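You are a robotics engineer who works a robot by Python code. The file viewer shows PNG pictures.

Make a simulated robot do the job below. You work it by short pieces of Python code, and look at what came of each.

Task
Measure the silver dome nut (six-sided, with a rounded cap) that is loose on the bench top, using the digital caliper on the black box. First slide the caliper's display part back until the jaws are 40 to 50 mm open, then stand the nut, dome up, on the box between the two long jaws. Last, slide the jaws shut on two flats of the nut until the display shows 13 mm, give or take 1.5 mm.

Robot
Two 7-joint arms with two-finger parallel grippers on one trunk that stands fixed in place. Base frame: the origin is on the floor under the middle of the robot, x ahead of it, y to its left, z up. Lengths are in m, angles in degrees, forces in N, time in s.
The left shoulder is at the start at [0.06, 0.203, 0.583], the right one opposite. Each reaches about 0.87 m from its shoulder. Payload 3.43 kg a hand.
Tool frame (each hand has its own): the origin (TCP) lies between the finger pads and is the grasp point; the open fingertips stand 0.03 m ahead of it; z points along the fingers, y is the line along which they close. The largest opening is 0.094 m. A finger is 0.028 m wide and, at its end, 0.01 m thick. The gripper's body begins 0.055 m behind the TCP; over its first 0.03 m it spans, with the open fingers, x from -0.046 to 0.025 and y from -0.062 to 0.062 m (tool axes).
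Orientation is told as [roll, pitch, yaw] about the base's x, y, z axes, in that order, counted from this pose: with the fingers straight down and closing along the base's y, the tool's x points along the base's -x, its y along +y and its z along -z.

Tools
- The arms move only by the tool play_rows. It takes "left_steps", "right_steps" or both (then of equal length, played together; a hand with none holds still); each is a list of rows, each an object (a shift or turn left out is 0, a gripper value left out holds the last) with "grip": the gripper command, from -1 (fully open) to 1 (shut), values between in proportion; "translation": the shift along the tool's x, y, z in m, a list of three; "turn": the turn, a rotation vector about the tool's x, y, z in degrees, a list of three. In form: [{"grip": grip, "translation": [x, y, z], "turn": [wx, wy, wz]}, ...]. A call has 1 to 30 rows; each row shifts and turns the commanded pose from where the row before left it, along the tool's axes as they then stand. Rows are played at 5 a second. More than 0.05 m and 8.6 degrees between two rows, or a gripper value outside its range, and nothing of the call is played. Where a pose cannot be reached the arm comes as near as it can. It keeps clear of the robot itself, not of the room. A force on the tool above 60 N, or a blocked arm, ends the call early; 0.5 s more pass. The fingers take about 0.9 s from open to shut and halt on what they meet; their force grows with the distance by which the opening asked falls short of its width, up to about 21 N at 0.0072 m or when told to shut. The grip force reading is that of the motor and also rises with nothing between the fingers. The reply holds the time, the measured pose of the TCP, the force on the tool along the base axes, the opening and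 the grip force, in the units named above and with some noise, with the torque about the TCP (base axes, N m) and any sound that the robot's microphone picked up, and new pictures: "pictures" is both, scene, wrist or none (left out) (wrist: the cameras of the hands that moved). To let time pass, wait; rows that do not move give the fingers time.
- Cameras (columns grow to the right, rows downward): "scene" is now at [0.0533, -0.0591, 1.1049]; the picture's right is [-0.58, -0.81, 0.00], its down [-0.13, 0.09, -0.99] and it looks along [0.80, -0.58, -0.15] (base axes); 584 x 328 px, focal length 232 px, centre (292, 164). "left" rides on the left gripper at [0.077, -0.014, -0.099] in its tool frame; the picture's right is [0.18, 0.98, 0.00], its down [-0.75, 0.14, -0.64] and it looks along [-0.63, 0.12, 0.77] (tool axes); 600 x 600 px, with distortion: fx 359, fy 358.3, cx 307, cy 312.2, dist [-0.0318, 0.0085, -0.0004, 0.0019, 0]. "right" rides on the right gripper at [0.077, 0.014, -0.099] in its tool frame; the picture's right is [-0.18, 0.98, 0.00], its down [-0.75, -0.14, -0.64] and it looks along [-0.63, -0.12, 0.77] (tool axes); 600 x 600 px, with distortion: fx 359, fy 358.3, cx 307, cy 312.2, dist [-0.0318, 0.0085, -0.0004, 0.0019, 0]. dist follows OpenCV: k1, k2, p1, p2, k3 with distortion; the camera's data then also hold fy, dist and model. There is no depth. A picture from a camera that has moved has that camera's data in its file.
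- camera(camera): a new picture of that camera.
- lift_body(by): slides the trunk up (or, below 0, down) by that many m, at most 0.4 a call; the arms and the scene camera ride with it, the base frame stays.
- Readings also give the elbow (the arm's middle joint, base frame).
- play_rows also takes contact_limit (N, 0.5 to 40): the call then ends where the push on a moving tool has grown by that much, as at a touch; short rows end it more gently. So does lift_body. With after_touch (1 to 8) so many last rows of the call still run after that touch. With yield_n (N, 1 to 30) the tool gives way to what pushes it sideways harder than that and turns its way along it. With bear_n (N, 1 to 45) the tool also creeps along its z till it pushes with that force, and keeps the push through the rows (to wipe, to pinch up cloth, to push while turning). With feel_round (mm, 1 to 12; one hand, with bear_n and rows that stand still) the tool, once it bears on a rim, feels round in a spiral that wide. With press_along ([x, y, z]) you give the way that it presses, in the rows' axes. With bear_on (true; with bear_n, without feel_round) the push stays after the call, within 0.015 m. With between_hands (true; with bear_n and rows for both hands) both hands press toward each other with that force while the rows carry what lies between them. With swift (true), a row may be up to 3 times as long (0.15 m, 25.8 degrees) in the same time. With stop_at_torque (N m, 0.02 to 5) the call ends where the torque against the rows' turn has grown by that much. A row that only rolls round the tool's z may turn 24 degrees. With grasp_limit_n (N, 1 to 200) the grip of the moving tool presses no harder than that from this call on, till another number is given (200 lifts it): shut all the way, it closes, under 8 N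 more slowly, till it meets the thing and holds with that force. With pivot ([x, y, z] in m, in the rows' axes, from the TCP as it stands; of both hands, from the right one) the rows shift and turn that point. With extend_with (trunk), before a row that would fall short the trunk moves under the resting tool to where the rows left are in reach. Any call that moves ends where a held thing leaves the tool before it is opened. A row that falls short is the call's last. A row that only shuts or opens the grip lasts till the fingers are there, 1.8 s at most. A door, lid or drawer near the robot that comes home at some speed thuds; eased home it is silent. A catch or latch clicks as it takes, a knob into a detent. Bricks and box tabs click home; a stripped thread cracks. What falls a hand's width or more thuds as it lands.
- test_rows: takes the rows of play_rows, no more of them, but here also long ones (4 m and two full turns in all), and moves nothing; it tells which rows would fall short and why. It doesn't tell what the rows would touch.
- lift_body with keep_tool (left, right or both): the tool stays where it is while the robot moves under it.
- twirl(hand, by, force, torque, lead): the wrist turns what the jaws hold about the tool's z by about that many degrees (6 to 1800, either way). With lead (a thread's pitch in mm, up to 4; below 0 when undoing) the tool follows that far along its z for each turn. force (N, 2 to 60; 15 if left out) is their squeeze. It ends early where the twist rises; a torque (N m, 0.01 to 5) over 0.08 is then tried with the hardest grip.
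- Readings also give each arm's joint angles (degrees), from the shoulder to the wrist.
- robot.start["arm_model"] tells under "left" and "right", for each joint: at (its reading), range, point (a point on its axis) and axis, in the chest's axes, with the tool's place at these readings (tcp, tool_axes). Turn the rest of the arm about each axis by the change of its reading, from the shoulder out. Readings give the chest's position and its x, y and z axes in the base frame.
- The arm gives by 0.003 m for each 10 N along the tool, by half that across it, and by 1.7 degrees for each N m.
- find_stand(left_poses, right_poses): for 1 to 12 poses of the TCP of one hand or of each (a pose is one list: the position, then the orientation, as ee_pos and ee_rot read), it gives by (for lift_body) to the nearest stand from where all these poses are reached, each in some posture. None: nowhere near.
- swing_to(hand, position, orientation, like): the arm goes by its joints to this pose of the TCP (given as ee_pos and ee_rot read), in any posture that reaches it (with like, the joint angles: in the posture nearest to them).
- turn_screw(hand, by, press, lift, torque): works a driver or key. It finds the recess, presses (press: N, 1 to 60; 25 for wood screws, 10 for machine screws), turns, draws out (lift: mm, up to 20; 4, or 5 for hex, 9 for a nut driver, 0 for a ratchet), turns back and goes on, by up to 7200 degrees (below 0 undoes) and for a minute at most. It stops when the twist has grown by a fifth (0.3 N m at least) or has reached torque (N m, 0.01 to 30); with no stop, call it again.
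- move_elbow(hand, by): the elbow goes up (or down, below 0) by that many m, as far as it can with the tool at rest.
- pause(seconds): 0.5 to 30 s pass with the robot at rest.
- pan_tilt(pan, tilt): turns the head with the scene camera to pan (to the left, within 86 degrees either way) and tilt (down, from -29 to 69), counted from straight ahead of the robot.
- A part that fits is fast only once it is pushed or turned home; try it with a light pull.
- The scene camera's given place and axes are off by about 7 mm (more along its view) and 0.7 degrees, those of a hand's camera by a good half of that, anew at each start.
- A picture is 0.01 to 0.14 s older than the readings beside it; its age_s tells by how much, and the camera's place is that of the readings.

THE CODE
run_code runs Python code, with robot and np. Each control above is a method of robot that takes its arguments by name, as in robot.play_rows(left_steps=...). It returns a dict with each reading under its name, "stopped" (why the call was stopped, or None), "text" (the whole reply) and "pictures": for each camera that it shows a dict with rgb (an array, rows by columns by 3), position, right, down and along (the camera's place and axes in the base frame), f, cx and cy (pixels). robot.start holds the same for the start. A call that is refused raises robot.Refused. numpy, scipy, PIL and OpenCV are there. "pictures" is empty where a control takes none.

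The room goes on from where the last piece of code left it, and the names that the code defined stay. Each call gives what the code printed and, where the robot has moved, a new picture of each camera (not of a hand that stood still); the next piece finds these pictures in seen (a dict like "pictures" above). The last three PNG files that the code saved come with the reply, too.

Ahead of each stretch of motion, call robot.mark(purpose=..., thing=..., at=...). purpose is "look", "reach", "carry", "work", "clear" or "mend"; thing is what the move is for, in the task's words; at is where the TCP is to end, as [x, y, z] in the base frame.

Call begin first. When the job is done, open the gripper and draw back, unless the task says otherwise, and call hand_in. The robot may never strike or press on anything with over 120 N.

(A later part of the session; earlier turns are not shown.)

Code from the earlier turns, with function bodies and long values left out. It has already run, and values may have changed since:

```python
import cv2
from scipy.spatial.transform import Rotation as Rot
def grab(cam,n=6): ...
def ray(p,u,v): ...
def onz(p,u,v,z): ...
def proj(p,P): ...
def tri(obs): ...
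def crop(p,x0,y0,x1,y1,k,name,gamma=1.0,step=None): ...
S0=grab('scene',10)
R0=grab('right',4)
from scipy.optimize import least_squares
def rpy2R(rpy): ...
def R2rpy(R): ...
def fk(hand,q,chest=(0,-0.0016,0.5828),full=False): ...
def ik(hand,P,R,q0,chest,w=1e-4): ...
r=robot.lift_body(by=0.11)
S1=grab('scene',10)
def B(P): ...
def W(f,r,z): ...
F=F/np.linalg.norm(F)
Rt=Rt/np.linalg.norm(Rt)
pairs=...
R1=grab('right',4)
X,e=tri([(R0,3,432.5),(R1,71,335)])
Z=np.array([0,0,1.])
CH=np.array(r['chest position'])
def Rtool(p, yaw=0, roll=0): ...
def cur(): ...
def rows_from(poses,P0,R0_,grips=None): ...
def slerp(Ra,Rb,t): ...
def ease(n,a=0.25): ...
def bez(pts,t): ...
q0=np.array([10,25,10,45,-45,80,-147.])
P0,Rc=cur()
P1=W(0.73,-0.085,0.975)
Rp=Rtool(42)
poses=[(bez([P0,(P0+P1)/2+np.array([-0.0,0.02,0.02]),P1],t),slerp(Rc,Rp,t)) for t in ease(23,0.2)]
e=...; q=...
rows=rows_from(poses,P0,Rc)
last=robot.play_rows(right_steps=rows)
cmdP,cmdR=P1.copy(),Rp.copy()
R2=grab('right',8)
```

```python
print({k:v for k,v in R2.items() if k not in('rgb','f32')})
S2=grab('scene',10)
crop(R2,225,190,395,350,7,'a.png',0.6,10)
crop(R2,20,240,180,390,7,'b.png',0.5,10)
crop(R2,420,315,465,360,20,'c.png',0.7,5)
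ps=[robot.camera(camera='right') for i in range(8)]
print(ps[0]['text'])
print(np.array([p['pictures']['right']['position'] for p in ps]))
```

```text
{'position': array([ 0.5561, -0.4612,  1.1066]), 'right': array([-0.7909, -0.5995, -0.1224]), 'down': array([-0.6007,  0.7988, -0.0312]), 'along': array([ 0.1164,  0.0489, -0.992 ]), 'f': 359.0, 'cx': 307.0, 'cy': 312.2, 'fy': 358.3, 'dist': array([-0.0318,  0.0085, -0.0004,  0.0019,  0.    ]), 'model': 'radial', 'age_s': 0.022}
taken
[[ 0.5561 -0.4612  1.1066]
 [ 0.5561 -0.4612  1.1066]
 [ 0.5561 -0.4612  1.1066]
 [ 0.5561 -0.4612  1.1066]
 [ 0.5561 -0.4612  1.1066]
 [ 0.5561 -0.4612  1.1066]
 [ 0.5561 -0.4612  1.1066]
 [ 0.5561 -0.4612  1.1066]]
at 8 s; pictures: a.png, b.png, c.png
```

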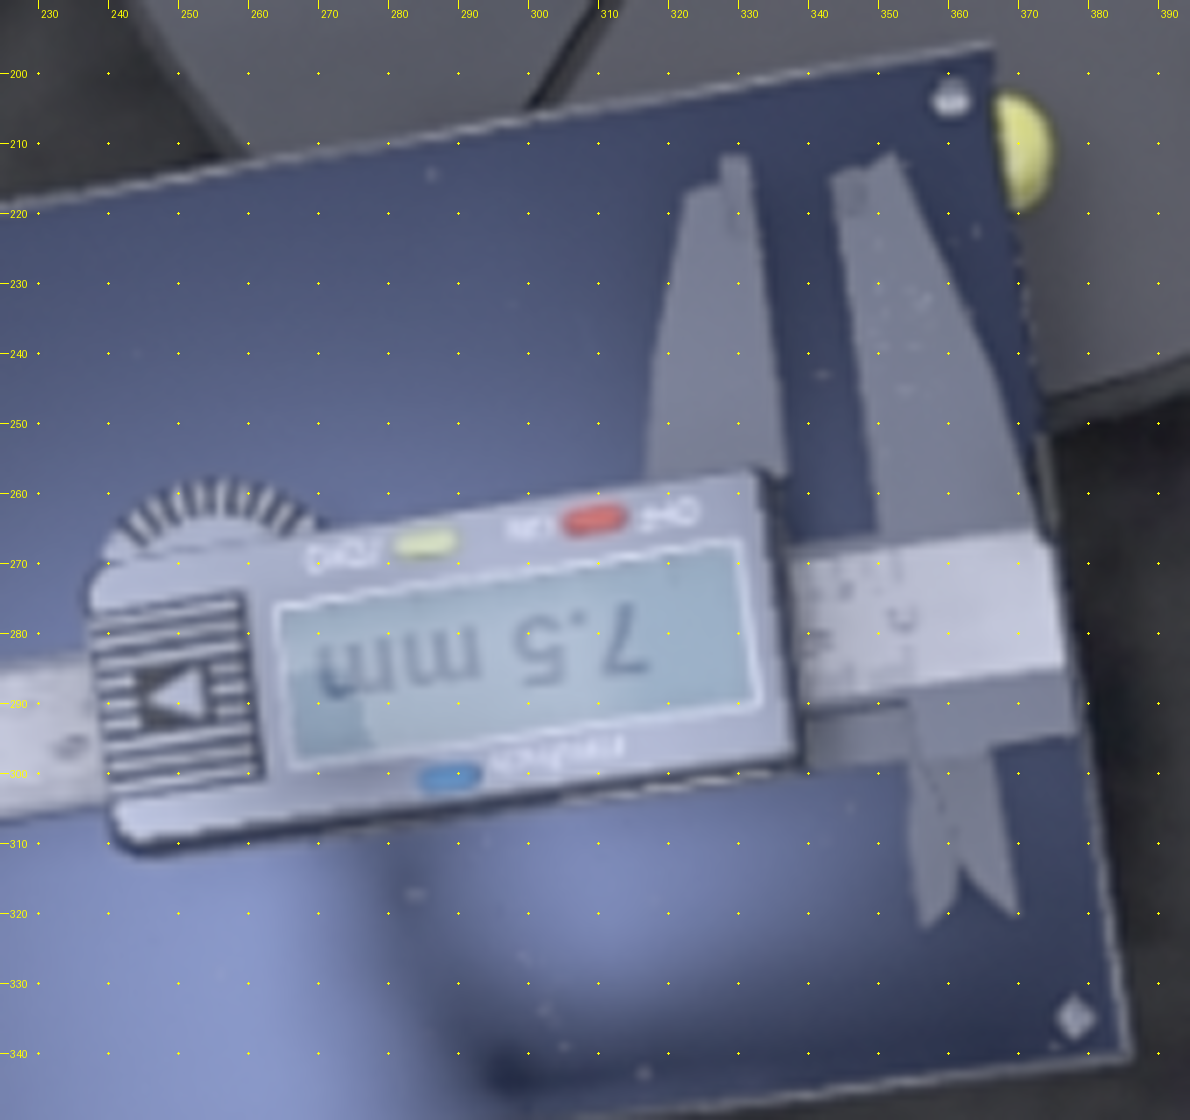

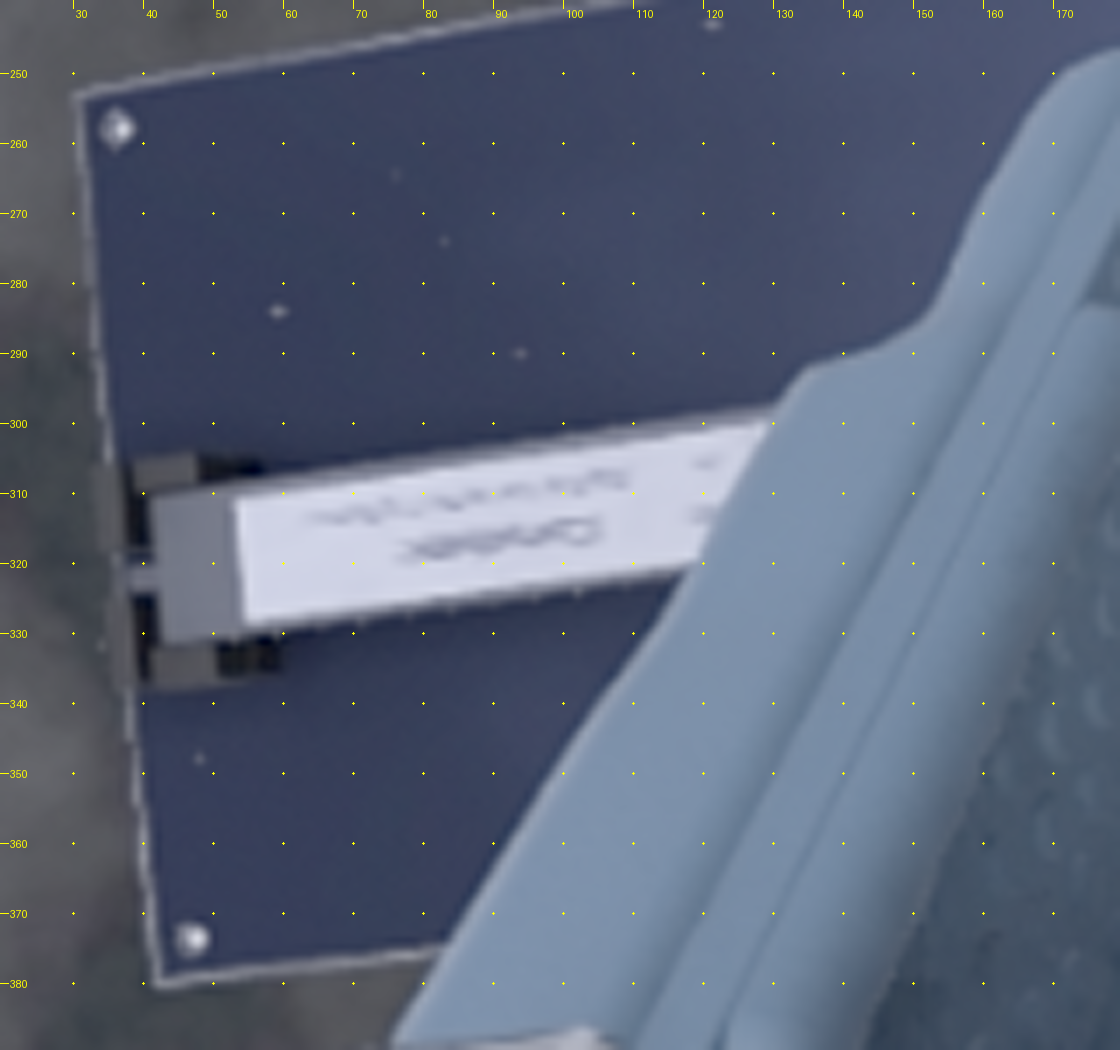

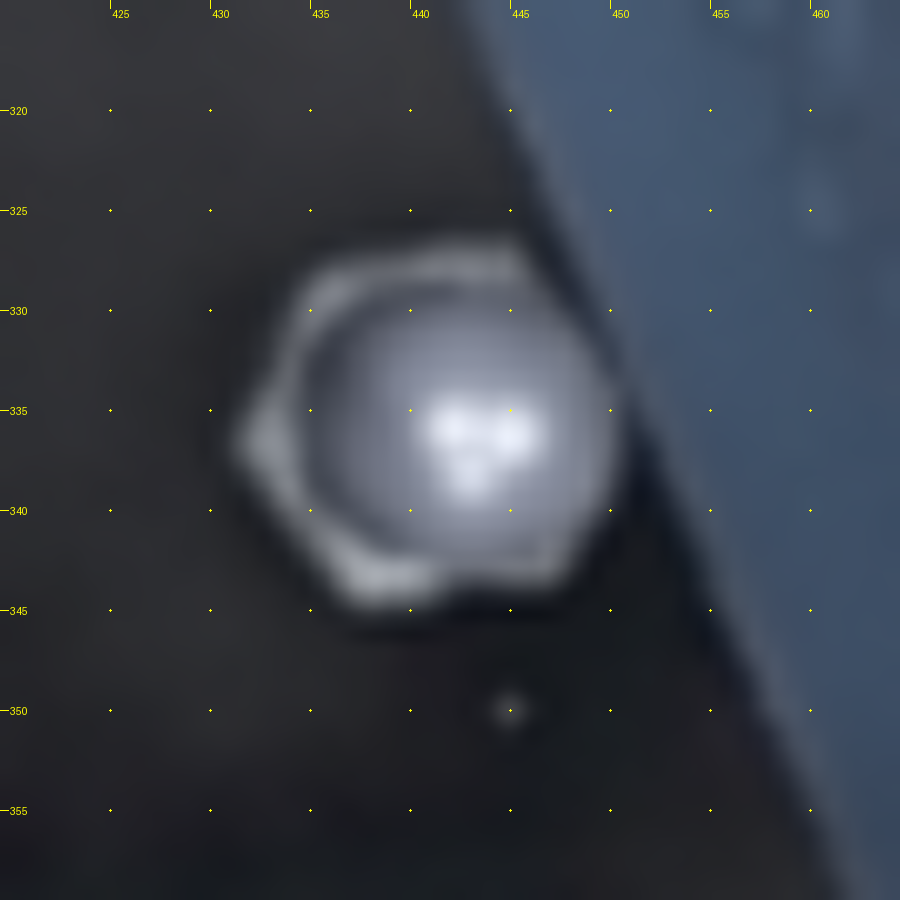

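```python
ex=dict(nutdome=(442.5,336),tl=(42,380),y3=(409.5,199),beaml=(54,319.5),beamr=(375,275),disp=(298,283))
for k,c in ex.items():
    a,b=pairs[k]
    X,e=tri([(S0,*a),(S1,*b),(R2,*c)]);print(k,X,B(X),np.round(e,4))
for z in (0.88,):
    for k,c in dict(NL=(42,380),FL=(30.5,253),FR=(366.5,195.7),NR=(386,340.5)).items(): print(k,B(onz(R2,*c,z)))
for k,(u,v,z) in dict(mjt=(331.5,212,.886),mjb=(337,257,.886),fjt=(343,215,.886),fjb=(350,266,.886),sFR=(332.5,257,.894),sNR=(338,296.5,.894),sFL=(237,271,.894),sNL=(241,309.5,.894),thumb=(256,258,.89),
   bF=(375,265.5,.887),bN=(376.7,284.8,.887),bFl=(53,310.5,.887),bNl=(54.5,328.7,.887),red=(309.5,263.7,.895),yel=(285.3,267,.895),blue=(288.7,300.5,.895)).items():
    print(k,B(onz(R2,u,v,z)))
for c in [(431.3,336.3),(435,328),(445.3,326.8),(450.5,335),(447.5,343.7),(437.3,344.8)]: print(B(onz(R2,*c,.817)))
```

```text
nutdome [ 0.492  -0.4978  0.8141] [0.6999 0.0031 0.8141] [0.0016 0.0009 0.002 ]
tl [ 0.7116 -0.2902  0.8723] [ 0.708  -0.299   0.8723] [0.0015 0.0008 0.0014]
y3 [ 0.5763 -0.5604  0.8411] [ 0.8037 -0.0124  0.8411] [0.001  0.0008 0.0012]
beaml [ 0.7267 -0.3344  0.8807] [ 0.75   -0.2784  0.8807] [0.0022 0.0014 0.003 ]
beamr [ 0.5617 -0.4947  0.8833] [ 0.7469 -0.0484  0.8833] [0.0005 0.0009 0.0012]
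disp [ 0.5966 -0.4615  0.8904] [ 0.7481 -0.0965  0.8904] [0.0003 0.0004 0.0001]
NL [ 0.7086 -0.2895  0.88  ]
FL [ 0.8006 -0.2889  0.88  ]
FR [ 0.798  -0.0474  0.88  ]
NR [ 0.7059 -0.0485  0.88  ]
mjt [ 0.7895 -0.0706  0.886 ]
mjb [ 0.761  -0.0711  0.886 ]
fjt [ 0.7864 -0.0638  0.886 ]
fjb [ 0.7543 -0.064   0.886 ]
sFR [ 0.7599 -0.0736  0.894 ]
sNR [ 0.7361 -0.0736  0.894 ]
sFL [ 0.7606 -0.1328  0.894 ]
sNL [ 0.7367 -0.1333  0.894 ]
thumb [ 0.7676 -0.1208  0.89  ]
bF [ 0.7521 -0.0491  0.887 ]
bN [ 0.7403 -0.0498  0.887 ]
bFl [ 0.7554 -0.2686  0.887 ]
bNl [ 0.7428 -0.2689  0.887 ]
red [ 0.7579 -0.0877  0.895 ]
yel [ 0.7582 -0.1024  0.895 ]
blue [ 0.7379 -0.1031  0.895 ]
[ 0.7009 -0.0081  0.817 ]
[ 0.7069 -0.0044  0.817 ]
[0.7068 0.0034 0.817 ]
[0.7    0.0064 0.817 ]
[0.6936 0.0032 0.817 ]
[ 0.6937 -0.0046  0.817 ]
at 8 s; pictures: none, as the robot has not moved
```

```python
Pc,Rc=cur()
def toolcam(p,P,R):
    q=dict(p);q['position']=R.T@(p['position']-P)
    for k in('right','down','along'): q[k]=R.T@p[k]
    return q
TC=toolcam(R2,Pc,Rc);print({k:TC[k] for k in('position','right','down','along')})
crop(R1,130,230,240,410,6,'a.png',0.5,10)
crop(R1,410,190,540,380,6,'b.png',0.5,10)
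```

```text
{'position': array([ 0.0779,  0.0166, -0.1   ]), 'right': array([-0.1837,  0.9829,  0.    ]), 'down': array([-0.7528, -0.1407, -0.643 ]), 'along': array([-0.6322, -0.1181,  0.7658])}
at 8 s; pictures: a.png, b.png
```

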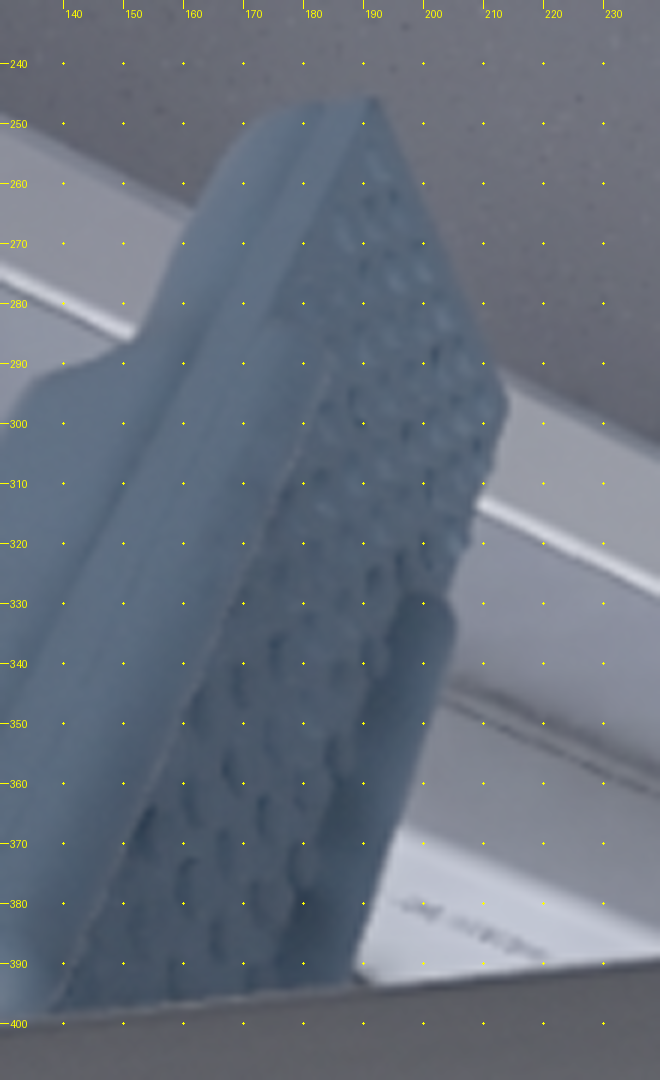

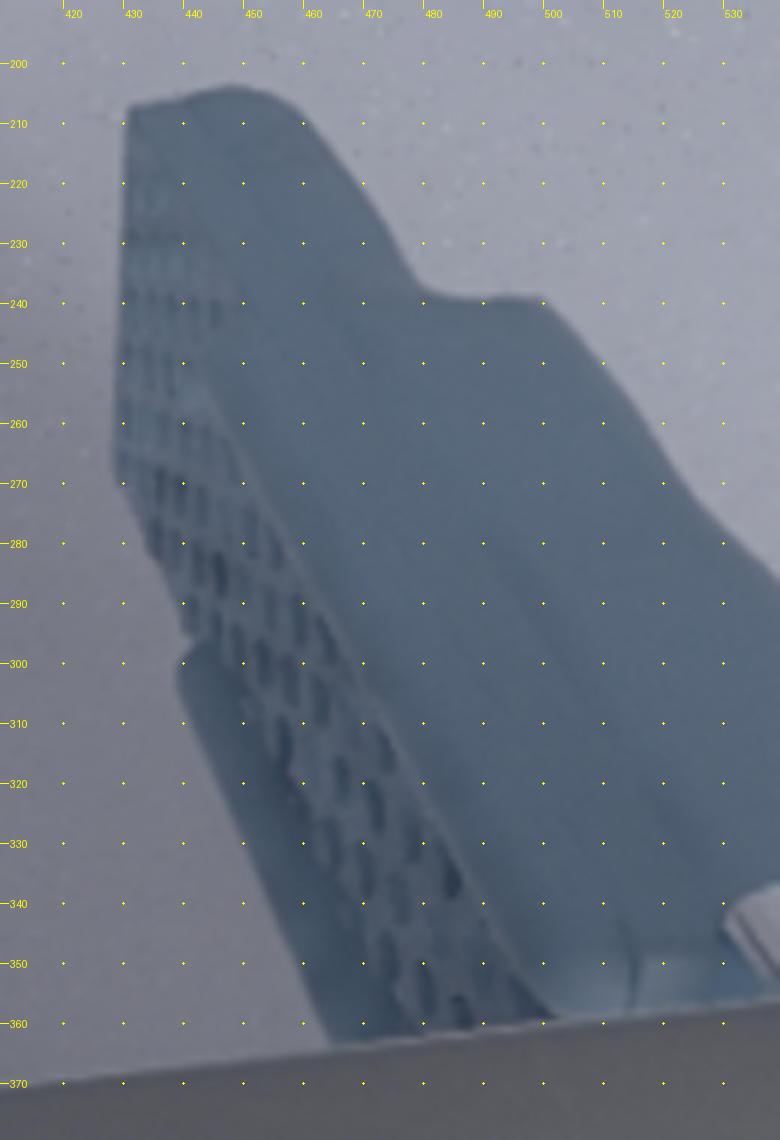

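```python
TC['position']=np.array([0.077,0.0144,-0.099])
def ony(p,u,v,y):
    o,d=ray(p,u,v);return o+d*(y-o[1])/d[1]
for (u,v,y) in [(192,245.7,-.047),(214.5,297,-.047),(203.5,329,-.047),(188.5,390,-.047),(137.5,398,-.047),(430.7,207.3,.047),(428.2,268,.047),(441,297,.047),(464.5,363,.047),(501,358,.047)]:
    print(u,v,ony(TC,u,v,y))
print(proj(TC,[[.014,-.047,.03],[-.014,-.047,.03],[.014,.047,.03],[-.014,.047,.03]]))
print(fk('right',last['right_joint angles'],last['chest position'])[0],last['right_ee_pos'],R2['position']-Rc@TC['position'],seen['right']['position']-Rc@TC['position'],cmdP)
for nm,P,ps in [('disp',W(0.745,-0.103,0.918),(24,28,32)),('open',W(0.745,-0.143,0.918),(28,30,32,35)),('place',W(0.765,-0.085,0.908),(24,26,28,30,35))]:
    for p in ps:
        q,e,ea=ik('right',P,Rtool(p),np.array(last['right_joint angles']),last['chest position']);print(nm,p,q.round(0),round(e,4),round(ea,1))
```

```text
192 245.7 [ 0.012  -0.047   0.0341]
214.5 297 [-0.0156 -0.047   0.0339]
203.5 329 [-0.0152 -0.047   0.0113]
188.5 390 [-0.018  -0.047  -0.0183]
137.5 398 [ 0.0052 -0.047  -0.0387]
430.7 207.3 [0.0182 0.047  0.0193]
428.2 268 [-0.0076  0.047   0.0199]
441 297 [-0.0083  0.047   0.0022]
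464.5 363 [-0.0137  0.047  -0.0244]
501 358 [ 0.0091  0.047  -0.0431]
[[187.7257 246.5013]
 [211.5998 299.5025]
 [422.829  205.9883]
 [421.642  267.5529]]
[ 0.5727 -0.4571  0.9841] [0.5745, -0.4564, 0.9802] [ 0.573  -0.458   0.9815] [ 0.573  -0.458   0.9815] [ 0.5756 -0.4569  0.975 ]
disp 24 [  19.   39.   58.   26.  -80.  104. -147.] 0.0 0.0
disp 28 [  27.   35.   60.   39.  -77.   98. -141.] 0.0 0.0
disp 32 [  31.   32.   62.   48.  -76.   93. -137.] 0.0 0.0
open 28 [  14.   42.   56.   25.  -83.  101. -145.] 0.0 0.0
open 30 [  18.   39.   58.   33.  -82.   98. -140.] 0.0 0.0
open 32 [  21.   37.   58.   39.  -81.   96. -138.] 0.0 0.0
open 35 [  24.   35.   58.   45.  -80.   92. -134.] 0.0 0.0
place 24 [  19.   41.   58.   20.  -81.  103. -153.] 0.0 0.0
place 26 [  25.   38.   60.   30.  -78.  100. -147.] 0.0 0.0
place 28 [  29.   36.   60.   37.  -77.   97. -144.] 0.0 0.0
place 30 [  31.   34.   61.   42.  -76.   94. -142.] 0.0 0.0
place 35 [  37.   31.   62.   52.  -75.   88. -137.] 0.0 0.0
at 8 s; pictures: none, as the robot has not moved
```

```python
print(R0['position'],R1['position'],R1['position']-R0['position'],S1['position']-S0['position'],S2['position']-S1['position'])
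print(robot.start['pictures']['left']['position'],robot.camera(camera='left')['pictures']['left']['position'])
Rct=np.stack([TC['right'],TC['down'],TC['along']],1);u_,_,vt=np.linalg.svd(Rct);Rct=u_@vt
pct=np.array([0.077,0.0144,-0.099])
def toolpose(p):
    Rw=np.stack([p['right'],p['down'],p['along']],1);u_,_,vt=np.linalg.svd(Rw);Rw=u_@vt
    R=Rw@Rct.T;return p['position']-R@pct,R
def camat(c,P=np.zeros(3),R=np.eye(3),base=None):
    q=dict(base if base is not None else {k:TC[k] for k in('f','fy','cx','cy','dist')})
    Rw=R@Rct@Rot.from_rotvec(c[3:6]).as_matrix()
    q['position']=P+R@(pct+c[:3]);q['right'],q['down'],q['along']=Rw.T
    return q
def cal(p,c=None):
    return camat(CAL if c is None else c,*toolpose(p),base=p)
fobs=[([.014,-.047,.03],(192,245.7)),([-.014,-.047,.03],(214.5,297.5)),([.014,.047,.03],(430.7,207.3)),([-.014,.047,.03],(428.2,268))]
def res(c):
    q=camat(c)
    return np.r_[((proj(q,[a for a,b in fobs])-np.array([b for a,b in fobs]))/0.8).ravel(),c[:3]/0.003,c[3:]/np.radians(0.35)]
s=least_squares(res,np.zeros(6),x_scale=0.003);CAL=s.x;print(CAL[:3],np.degrees(CAL[3:]),s.fun)
print(toolpose(R0)[0],toolpose(R1)[0],toolpose(R2)[0])
C2=cal(R2)
for k,c in ex.items():
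    a,b=pairs[k]
    X,e=tri([(S0,*a),(S1,*b),(C2,*c)]);print(k,B(X),np.round(e,4))
for z in (0.874,):
    for k,c in dict(NL=(42,380),FL=(30.5,253),FR=(366.5,195.7),NR=(386,340.5)).items(): print(k,B(onz(C2,*c,z)))
for k,(u,v,z) in dict(sFR=(332.5,257,.889),sNR=(338,296.5,.889),sFL=(237,271,.889),sNL=(241,309.5,.889),bF=(375,265.5,.882),bN=(376.7,284.8,.882),bFl=(53,310.5,.882),bNl=(54.5,328.7,.882)).items():
    print(k,B(onz(C2,u,v,z)))
```

```text
[ 0.0728 -0.461   0.9565] [ 0.0751 -0.4611  1.0655] [ 0.0023 -0.0001  0.109 ] [ 0.0003 -0.0001  0.1101] [ 0.001  -0.0002  0.0002]
[0.3466 0.1879 0.9546] [0.349  0.1866 1.0651]
[-0.     -0.0022  0.0015] [-0.2004  0.0519 -0.4972] [-0.0776 -0.7119  0.878   1.5825 -0.3152 -1.1805 -0.4568  0.5745 -0.0039
 -0.7261  0.5023 -0.5727  0.1484 -1.4206]
[ 0.1498 -0.4754  0.8575] [ 0.1518 -0.4753  0.9662] [ 0.573  -0.458   0.9815]
nutdome [0.7009 0.0025 0.8133] [0.0022 0.0014 0.0033]
tl [ 0.7065 -0.2984  0.8731] [0.0013 0.0007 0.0011]
y3 [ 0.8047 -0.0133  0.8404] [0.0018 0.0015 0.0031]
beaml [ 0.7482 -0.2779  0.8815] [0.0019 0.0013 0.0025]
beamr [ 0.7476 -0.0492  0.8829] [0.0012 0.0016 0.0027]
disp [ 0.7482 -0.0973  0.8904] [0.0007 0.001  0.0015]
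NL [ 0.7067 -0.296   0.874 ]
FL [ 0.8006 -0.296   0.874 ]
FR [ 0.8002 -0.0497  0.874 ]
NR [ 0.7062 -0.0499  0.874 ]
sFR [ 0.7611 -0.0761  0.889 ]
sNR [ 0.7368 -0.0759  0.889 ]
sFL [ 0.7612 -0.1363  0.889 ]
sNL [ 0.7369 -0.1366  0.889 ]
bF [ 0.7533 -0.0511  0.882 ]
bN [ 0.7413 -0.0517  0.882 ]
bFl [ 0.7546 -0.2742  0.882 ]
bNl [ 0.7417 -0.2744  0.882 ]
at 8 s; pictures: none, as the robot has not moved
```

```python
def G(w): return float(np.clip(1-2*w/0.094,-1,1))
CORN=np.array([-0.014,0,0.03])
cmdP,_=toolpose(R2); cmdR=toolpose(R2)[1]
cmdP=(cmdP*2+np.array(last['right_ee_pos']))/3
def play(poses,grips=None,**kw):
    global last,cmdP,cmdR
    rows=rows_from(poses,cmdP,cmdR,grips)
    last=robot.play_rows(right_steps=rows,**kw)
    cmdP,cmdR=poses[-1][0].copy(),poses[-1][1].copy()
    P,R=cur()
    print('stopped:',last['stopped'],'t',last['time_s'])
    print('cmd',B(cmdP),R2rpy(cmdR).round(1),'meas',B(P),last['right_ee_rot'],'corner',B(P+R@CORN))
    print('\n'.join(l for l in last['text'].split('\n') if not l.startswith(('left','chest','head','trunk','time','right_ee'))))
    return last
def line(P,R,n,a=0.25): return [(cmdP+(P-cmdP)*t,slerp(cmdR,R,t)) for t in ease(n,a)]
Rg=Rtool(29,-0.3);Pg=W(0.745,-0.106,0.904)-Rg@CORN
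poses=line(Pg,Rg,7)
print(robot.test_rows(right_steps=rows_from(poses+[(Pg-Z*0.02,Rg),(Pg-Z*0.02-Rt*0.04,Rg),(Pg-Rt*0.04,Rg)],cmdP,cmdR))['text'])
robot.mark(purpose="reach",thing="caliper's display part",at=[float(a) for a in Pg])
play(poses,[G(w) for w in np.linspace(0.09,0.072,7)])
R3=grab('right',8);w3=last['right_width'];print(B(toolpose(R3)[0]))
crop(R3,130,130,480,400,4,'a.png',0.6,20)
```

```text
right hand would fall short: row 10 (row 10: the arm is stretched; short by 0.007 m and 0.0 degrees; no clear posture reaches the last pose from here; it does with the tool turned by [-2.0, -28.0, 10.0] degrees about the base axes; with extend_with the robot looks for a place from which the rows are in reach)
stopped: None t 9.7
cmd [ 0.7427 -0.106   0.937 ] [  0.   29.  134.6] meas [ 0.7418 -0.1075  0.9353] [0.2, 29.2, 134.7] corner [ 0.7442 -0.1074  0.9023]
right_ft_force: [-0.4, -1.1, -0.1]
right_torque: [0.02, 0.0, -0.02]
right_width: 0.0721
right_grasp_force: 0.1
right_joint angles: [20.8, 35.7, 57.8, 32.3, -79.2, 100.4, -143.9]
right_elbow: [0.272, -0.3396, 0.9295]
right joints allow a turn about the tool's z of: [310.0, -20.0]
[ 0.743  -0.1069  0.9361]
at 10 s; pictures: scene, right, a.png
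```

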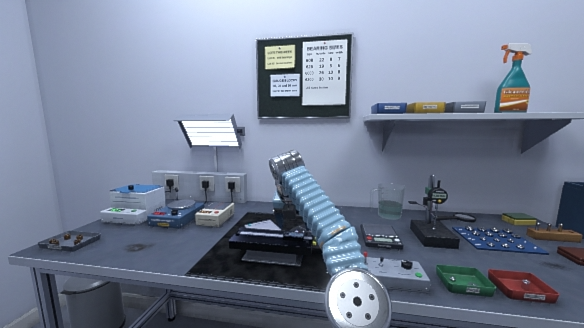

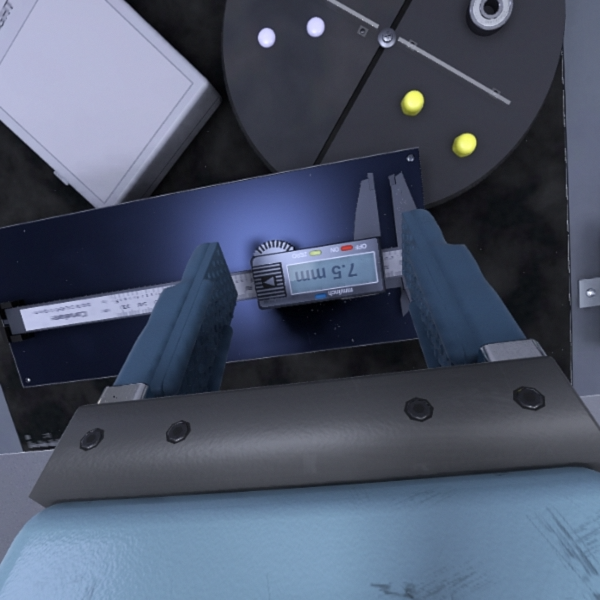

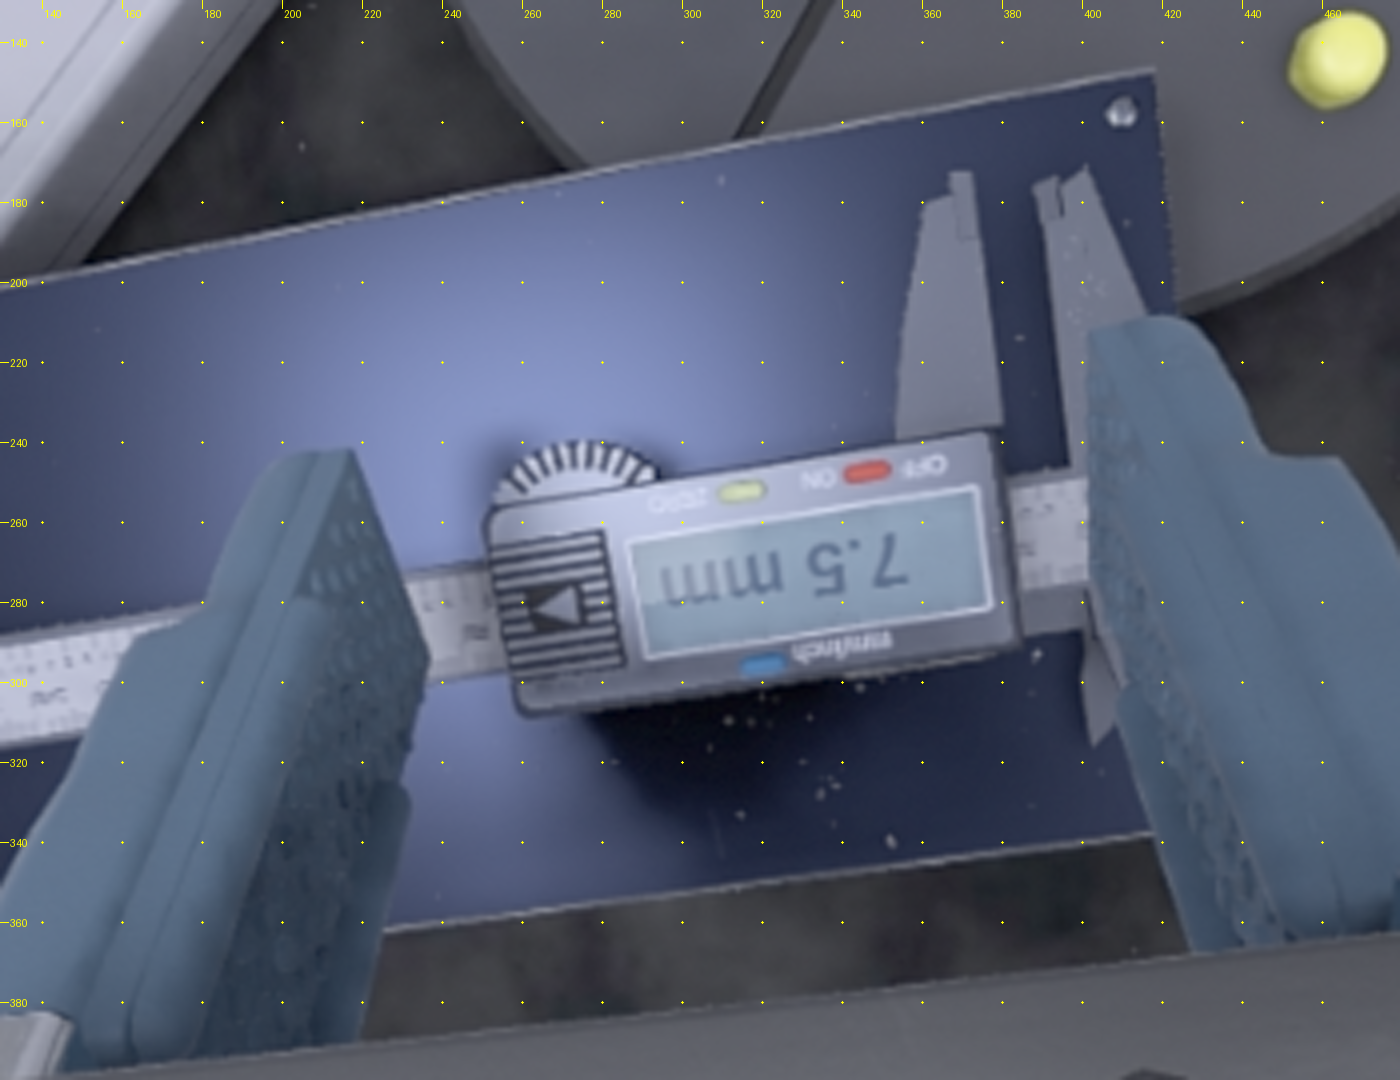

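```python
def ortho(p,f0,f1,r0,r1,z,res=0.0002,c=None):
    q=cal(p,c) if 'dist' in p and not p.get('done') else p
    fs=np.arange(f1,f0,-res);rs=np.arange(r0,r1,res)
    RR,FF=np.meshgrid(rs,fs)
    Pw=FF[...,None]*F+RR[...,None]*Rt+Z*z
    uv=proj(q,Pw.reshape(-1,3)).reshape(*RR.shape,2).astype(np.float32)
    return cv2.remap(p['f32'],uv[...,0],uv[...,1],cv2.INTER_CUBIC)
def match(pa,pb,uv,z,h=0.004,s=0.004):
    X=B(onz(cal(pa),*uv,z));res=0.0001
    A=ortho(pa,X[0]-h,X[0]+h,X[1]-h,X[1]+h,z,res);Bm=ortho(pb,X[0]-h-s,X[0]+h+s,X[1]-h-s,X[1]+h+s,z,res)
    def pre(a):
        a=np.log(np.maximum(a,0)+15);return a-cv2.GaussianBlur(a,(0,0),20)
    m=cv2.matchTemplate(pre(Bm),pre(A),cv2.TM_CCOEFF_NORMED);_,mx,_,l=cv2.minMaxLoc(m)
    Xb=W(X[0]+s-l[1]*res,X[1]-s+l[0]*res,z)
    return proj(cal(pb),Xb)[0],mx
feat=dict(scrFR=((360.5,203.7),.874),scrNL=((47,373.5),.874),FR=((366.5,195.7),.874),NL=((42,380),.874),sp1=((286.3,214.3),.874),sp2=((121.3,243),.874),sp3=((316.5,343),.874),
 red=((309.5,263.7),.889),yel=((285.3,267),.889),blue=((288.7,300.5),.889),tri=((250,289),.889),d75=((308,281),.889),dmm=((281,285),.889),off=((320,263),.889),zero=((273,269),.889),
 b1=((92,316),.882),b2=((54,319.5),.882),mjt=((328,214),.879),fjt=((348,214),.879),thumb=((255,261),.885),
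 w1=((263.7,126.7),.84),w2=((298.7,120),.84),hub=((349.7,128),.838),sq=((332,123),.835),y1=((369,170),.84),y3=((409.5,199.5),.84),le=((440,170.5),.835))
M={}
for k,(uv,z) in feat.items():
    b,mx=match(R2,R3,uv,z);X,e=tri([(cal(R2),*uv),(cal(R3),*b)]);M[k]=(uv,b,mx);print(k,b.round(1),round(mx,2),B(X),np.round(e,4))
crop(R3,190,225,260,340,9,'a.png',0.6,10);crop(R3,375,195,445,310,9,'b.png',0.6,10)
```

```text
scrFR [410.2 157.9] 0.87 [ 0.7972 -0.0542  0.8674] [0.0007 0.0007]
scrNL [ 27.4 379.6] 0.94 [ 0.7111 -0.2916  0.8741] [0.0003 0.0003]
FR [418.1 146.7] 0.92 [ 0.802  -0.0497  0.8668] [0.0009 0.0009]
NL [ 22.9 386.8] 0.93 [ 0.7068 -0.2967  0.8737] [0.0003 0.0003]
sp1 [309.9 174.4] 0.84 [ 0.7974 -0.1041  0.8706] [0.0008 0.0008]
sp2 [ 86.7 218.1] 0.84 [ 0.7936 -0.2174  0.8842] [0.0015 0.0015]
sp3 [352.3 340.3] 0.66 [ 0.7095 -0.0948  0.8716] [0.0007 0.0007]
red [346.1 247.5] 0.93 [ 0.7591 -0.0915  0.8864] [0.0009 0.0009]
yel [314.4 252.2] 0.85 [ 0.7592 -0.1065  0.8873] [0.0008 0.0008]
blue [322.9 296. ] 0.73 [ 0.7382 -0.106   0.8908] [0.0003 0.0003]
tri [269.1 281.4] 0.96 [ 0.7488 -0.1303  0.8882] [0.0007 0.0007]
d75 [344.3 269.8] 0.95 [ 0.7488 -0.0938  0.8856] [0.0008 0.0008]
dmm [309.4 275.8] 0.87 [ 0.7485 -0.1106  0.8873] [0.0008 0.0008]
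off [359.9 246.5] 0.88 [ 0.7586 -0.085   0.886 ] [0.0009 0.0009]
zero [297.6 254.7] 0.82 [ 0.7593 -0.1146  0.8865] [0.0008 0.0008]
b1 [ 69.7 314.6] 0.87 [ 0.7469 -0.2442  0.8827] [0.0003 0.0003]
b2 [ 22.6 319.6] 0.98 [ 0.7481 -0.2733  0.8831] [0.0002 0.0002]
mjt [367.8 176. ] 0.96 [ 0.791  -0.0764  0.8765] [0.0009 0.0009]
fjt [395.3 175.2] 0.82 [ 0.7891 -0.0636  0.8758] [0.0008 0.0008]
thumb [273.5 243.8] 0.9 [ 0.7661 -0.1254  0.8864] [0.0007 0.0007]
w1 [266.1  37. ] 0.53 [ 0.8878 -0.1202  0.8248] [0.0009 0.0009]
w2 [314.7  25.5] 0.61 [ 0.8895 -0.0911  0.8215] [0.0007 0.0007]
hub [386.3  38.2] 0.83 [ 0.873  -0.0515  0.8245] [0.0009 0.0009]
sq [361.9  30.1] 0.91 [ 0.8799 -0.0647  0.8246] [0.0007 0.0007]
y1 [414.2 104.3] 0.64 [ 0.8304 -0.0429  0.839 ] [0.0011 0.0011]
y3 [465.3 146.2] 0.51 [ 0.8042 -0.0166  0.8363] [0.0012 0.0012]
le [508.2 102. ] 0.97 [0.8243 0.0099 0.8314] [0.0007 0.0007]
at 10 s; pictures: a.png, b.png
```

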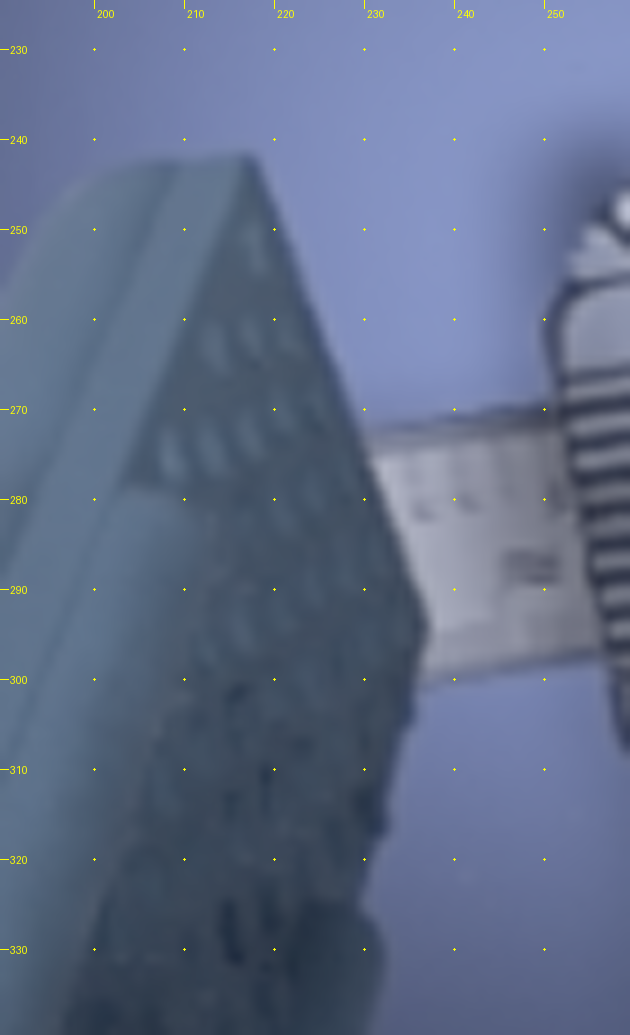

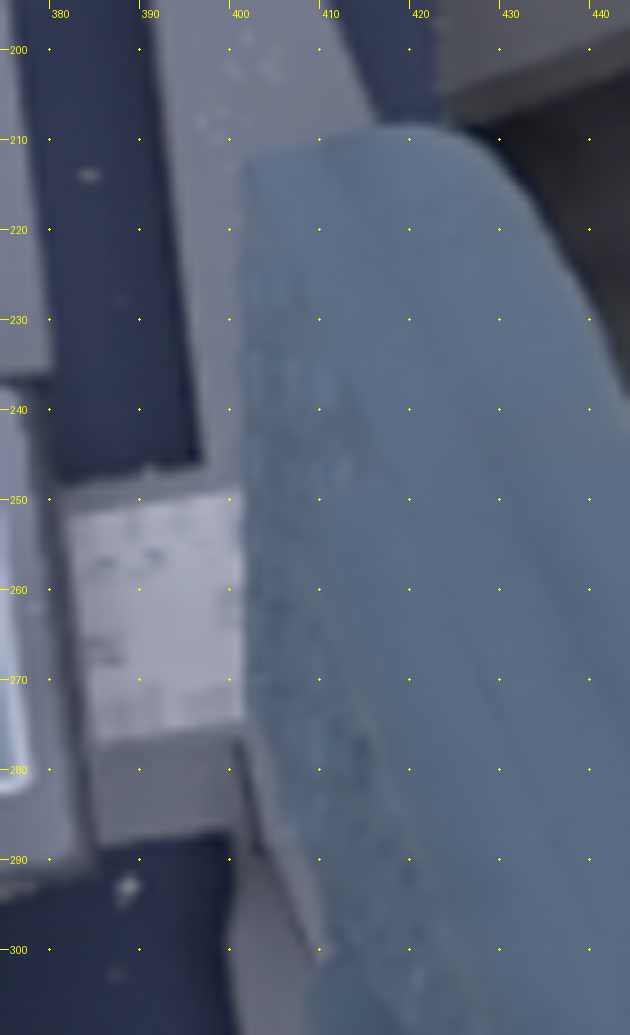

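```python
fobs+= [([.014,-w3/2,.03],(217.7,241.7)),([-.014,-w3/2,.03],(237.3,294.3)),([.014,w3/2,.03],(401.3,212.2))]
views={'R2':R2,'R3':R3}
grp=dict(scrFR='box1',scrNL='box1',FR='box',NL='box',sp1='box',sp3='box',red='btn',yel='btn',tri='disp',d75='disp',dmm='disp',off='disp',zero='disp',b1='beam',b2='beam',mjt='jaw',fjt='jaw2',thumb='thumb',hub='hub',sq='tt',le='tt')
obs=[]
for k in grp: obs+=[('R2',k,M[k][0]),('R3',k,tuple(M[k][1]))]
grp.update(FL='box',NR='box',nut='nut');obs+=[('R2','FL',(30.5,253)),('R2','NR',(386,340.5)),('R2','nut',(442.5,336))]
sobs=[(S0,'NL',pairs['tl'][0]),(S1,'NL',pairs['tl'][1]),(S0,'b2',pairs['beaml'][0]),(S1,'b2',pairs['beaml'][1]),(S0,'nut',pairs['nutdome'][0]),(S1,'nut',pairs['nutdome'][1])]
def BA(zfix={},verbose=True):
    names=list(grp);gs=sorted(set(grp.values()));vs=list(views)
    X0={}
    for k in names:
        o=[(cal(views[v]),*uv) for v,kk,uv in obs if kk==k]+[(p,*uv) for p,kk,uv in sobs if kk==k]
        X0[k]=tri(o)[0] if len(o)>1 else onz(*o[0],.872)
    z0=[np.mean([X0[k][2] for k in names if grp[k]==g]) for g in gs]
    x0=np.r_[CAL,np.zeros(6),np.zeros(6*len(vs)),z0,np.array([X0[k][:2] for k in names]).ravel()]
    tp={v:toolpose(views[v]) for v in vs}
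    def unpack(x):
        c=x[:6];sc=x[6:12];d=x[12:12+6*len(vs)].reshape(-1,6);i=12+6*len(vs);zz=dict(zip(gs,x[i:i+len(gs)]));xy=x[i+len(gs):].reshape(-1,2)
        X={k:np.r_[xy[j],zz[grp[k]]] for j,k in enumerate(names)}
        T={v:(tp[v][0]+d[j,:3],Rot.from_rotvec(d[j,3:]).as_matrix()@tp[v][1]) for j,v in enumerate(vs)}
        cams={v:camat(c,*T[v],base=views[v]) for v in vs}
        for q in cams.values(): q['done']=True
        return c,sc,d,zz,X,cams,T
    def res(x):
        c,sc,d,zz,X,cams,T=unpack(x);out=[]
        out.append(((proj(camat(c),[a for a,b in fobs])-np.array([b for a,b in fobs]))/0.8).ravel())
        out+=[c[:3]/.003,c[3:]/np.radians(.35),sc[:3]/.007,sc[3:]/np.radians(.7),(d[:,:3]/.0007).ravel(),(d[:,3:]/np.radians(.12)).ravel()]
        for v in vs:
            o=[(X[k],uv) for vv,k,uv in obs if vv==v]
            out.append(((proj(cams[v],[a for a,b in o])-np.array([b for a,b in o]))/0.35).ravel())
        for p,k,uv in sobs:
            out.append((proj(p,p['position']+Rot.from_rotvec(sc[3:]).apply(X[k]-p['position']-sc[:3]))[0]-uv)/0.6)
        for g,(z,sg) in zfix.items(): out.append([(zz[g]-z)/sg])
        return np.concatenate(out)
    s=least_squares(res,x0,x_scale=0.002,loss='soft_l1',f_scale=1.5,max_nfev=40)
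    c,sc,d,zz,X,cams,T=unpack(s.x);cov=np.linalg.pinv(s.jac.T@s.jac);i=12+6*len(vs)
    if verbose:
        print('cost',s.cost,len(s.fun),len(x0),'cal',c[:3],np.degrees(c[3:]));print(np.c_[d[:,:3]*1000,np.degrees(d[:,3:])].round(2))
        print({g:(round(float(zz[g]),4),round(float(cov[i+j,i+j]**.5),4)) for j,g in enumerate(gs)})
    return c,zz,X,cams,T
c,zz,X,cams,T=BA()
print({k:B(X[k]) for k in('FL','FR','NL','NR','nut')})
print(B(T['R3'][0]),B(T['R3'][0]+T['R3'][1]@CORN))
for uv in [(377,237.5),(384,290),(250.5,258),(258,306)]: print(B(onz(cams['R3'],*uv,zz['disp'])))
```

```text
cost 13.0007037619889 140 83 cal [ 0.0001 -0.0018  0.0017] [-0.2628 -0.0509 -0.662 ]
[[ 0.05  0.73 -0.04  0.03 -0.01  0.03]
 [-0.1  -0.72  0.09 -0.03 -0.   -0.01]]
{'beam': (0.8762, 0.0024), 'box': (0.8691, 0.0023), 'box1': (0.8686, 0.0025), 'btn': (0.8852, 0.0023), 'disp': (0.8846, 0.0022), 'hub': (0.8298, 0.004), 'jaw': (0.8766, 0.0027), 'jaw2': (0.8763, 0.0026), 'nut': (0.8088, 0.0035), 'thumb': (0.8833, 0.0026), 'tt': (0.833, 0.0032)}
{'FL': array([ 0.8012, -0.3021,  0.8691]), 'FR': array([ 0.8015, -0.0504,  0.8691]), 'NL': array([ 0.7053, -0.3019,  0.8691]), 'NR': array([ 0.7056, -0.0501,  0.8691]), 'nut': array([ 0.7002, -0.0005,  0.8088])}
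[ 0.7434 -0.1063  0.9362] [ 0.7458 -0.1062  0.9032]
[ 0.7616 -0.0767  0.8846]
[ 0.7364 -0.0764  0.8846]
[ 0.7614 -0.1383  0.8846]
[ 0.7373 -0.139   0.8846]
at 10 s; pictures: none, as the robot has not moved
```

```python
CAL=c.copy()
Rg=Rtool(30,0);Pa=W(0.7445,-0.1072,0.882)-Rg@CORN
poses=line(Pa,Rg,5,0.15)+[(Pa-Z*0.001*i,Rg) for i in range(1,11)]
poses+=[(poses[-1][0]+Z*0.002,Rg)]
robot.mark(purpose="reach",thing="caliper's display part",at=[float(a) for a in Pa-Z*0.005])
play(poses,contact_limit=2.5,after_touch=1)
R4=grab('right',8);P,R=toolpose(R4);print(B(P),B(P+R@CORN))
crop(R4,130,130,480,400,4,'a.png',0.6,20)
```

```text
stopped: None t 12.4
cmd [ 0.7416 -0.1072  0.907 ] [  0.   30.  134.9] meas [ 0.7414 -0.108   0.915 ] [0.1, 29.6, 134.7] corner [ 0.744 -0.108  0.882]
right_ft_force: [-0.9, 0.4, 1.0]
right_torque: [-0.02, 0.03, 0.0]
right_width: 0.0721
right_grasp_force: 0.1
right_joint angles: [29.2, 33.8, 63.0, 44.2, -77.6, 97.0, -137.5]
right_elbow: [0.2532, -0.3659, 0.9263]
right joints allow a turn about the tool's z of: [310.0, -30.0]
a touch in row 8; it went on from row 16
[ 0.7414 -0.1077  0.9155] [ 0.7442 -0.1076  0.8825]
at 12 s; pictures: scene, right, a.png
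```

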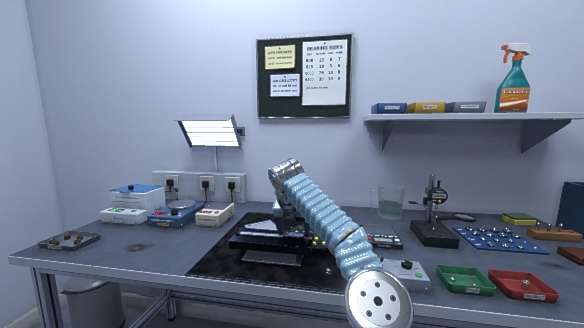

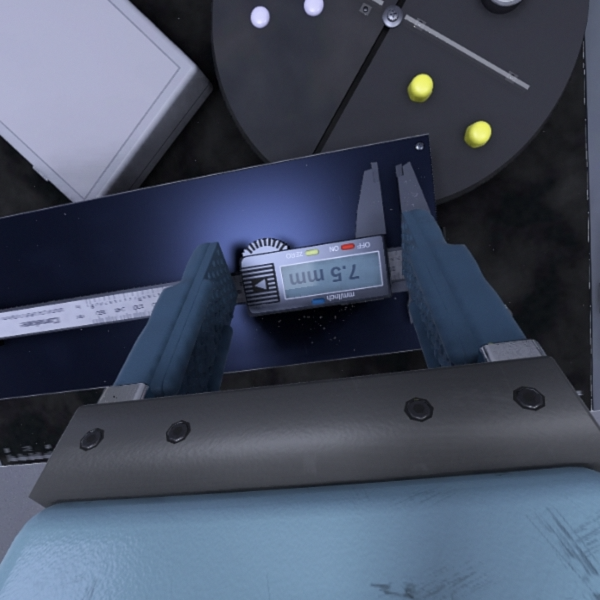

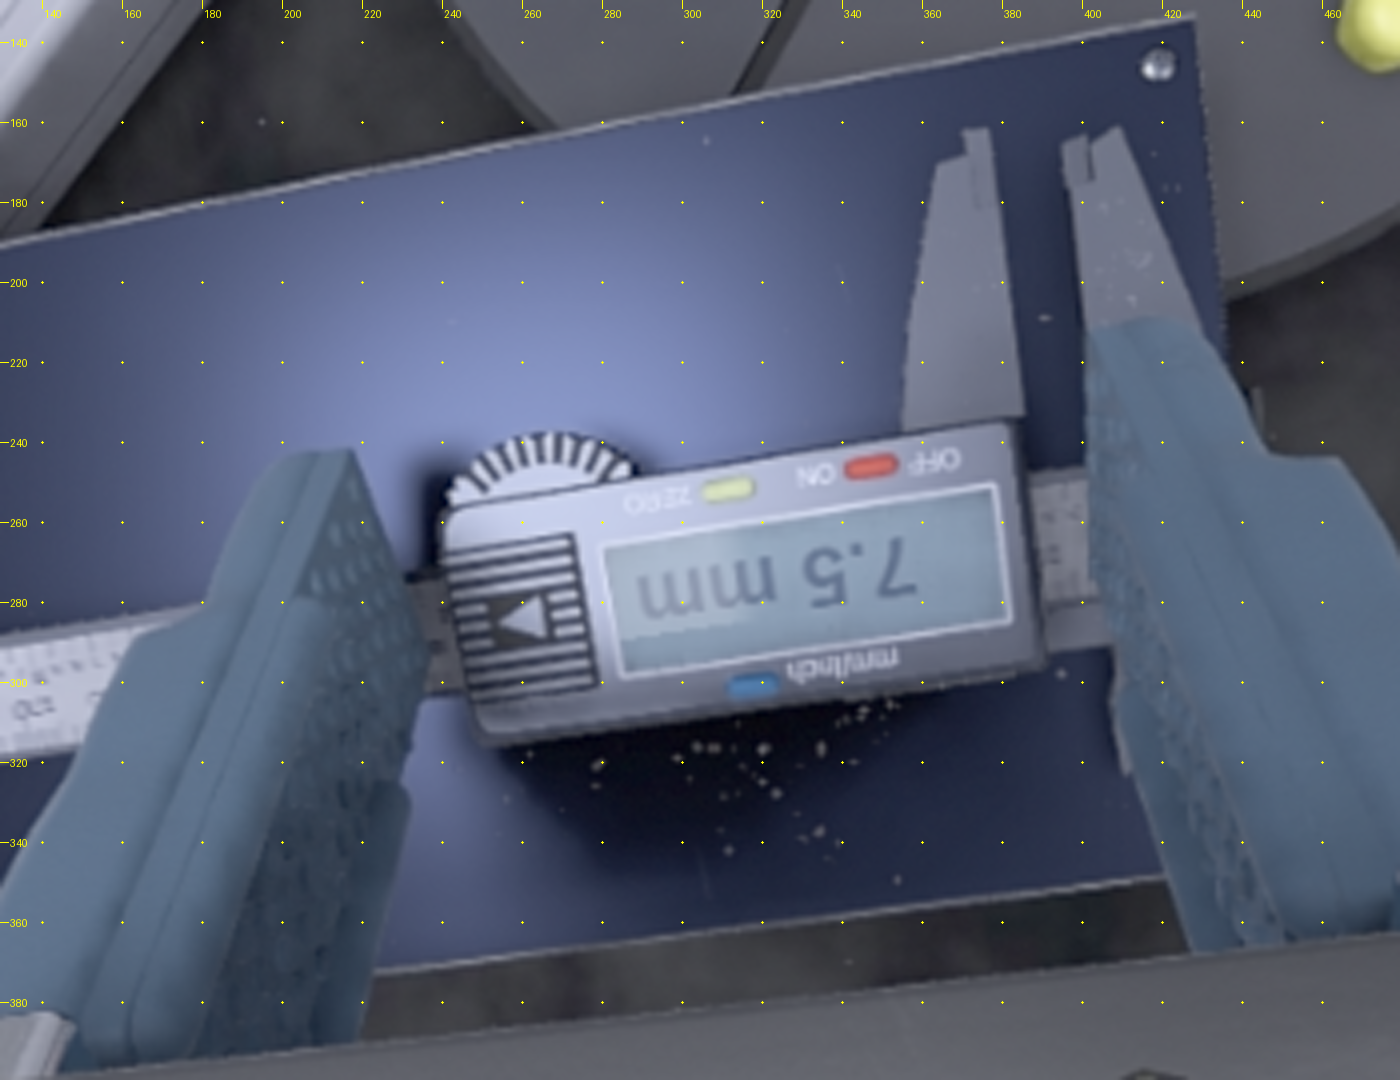

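```python
def sync(p=None):
    global cmdP,cmdR
    P,R=cur()
    if p is not None:
        P2,R2_=toolpose(p);P=(P+P2)/2;R=slerp(R,R2_,.5)
    cmdP,cmdR=P,R
sync(R4);cmdR=slerp(cmdR,Rg,0.5)
robot.mark(purpose="reach",thing="caliper's display part",at=[float(a) for a in cmdP])
play([(cmdP,cmdR)],[1.0],grasp_limit_n=9)
R5=grab('right',6);P,R=toolpose(R5);print(B(P),B(P+R@CORN))
crop(R5,130,130,480,400,4,'a.png',0.6,20)
```

```text
stopped: None t 13.3
cmd [ 0.7414 -0.1079  0.9152] [  0.1  29.8 134.8] meas [ 0.7415 -0.1082  0.915 ] [0.2, 29.8, 134.7] corner [ 0.7442 -0.1081  0.882 ]
right_ft_force: [-1.4, -0.3, 0.6]
right_mean force: [-0.07, 0.04, -0.05]
right_torque: [0.02, 0.03, 0.01]
right_width: 0.063
right_grasp_force: 7.7
right_joint angles: [29.4, 33.7, 63.0, 44.5, -77.5, 96.8, -137.4]
right_elbow: [0.2549, -0.3644, 0.9313]
right joints allow a turn about the tool's z of: [310.0, -30.0]
[ 0.7419 -0.1069  0.9164] [ 0.7447 -0.1069  0.8834]
at 13 s; pictures: scene, right, a.png
```

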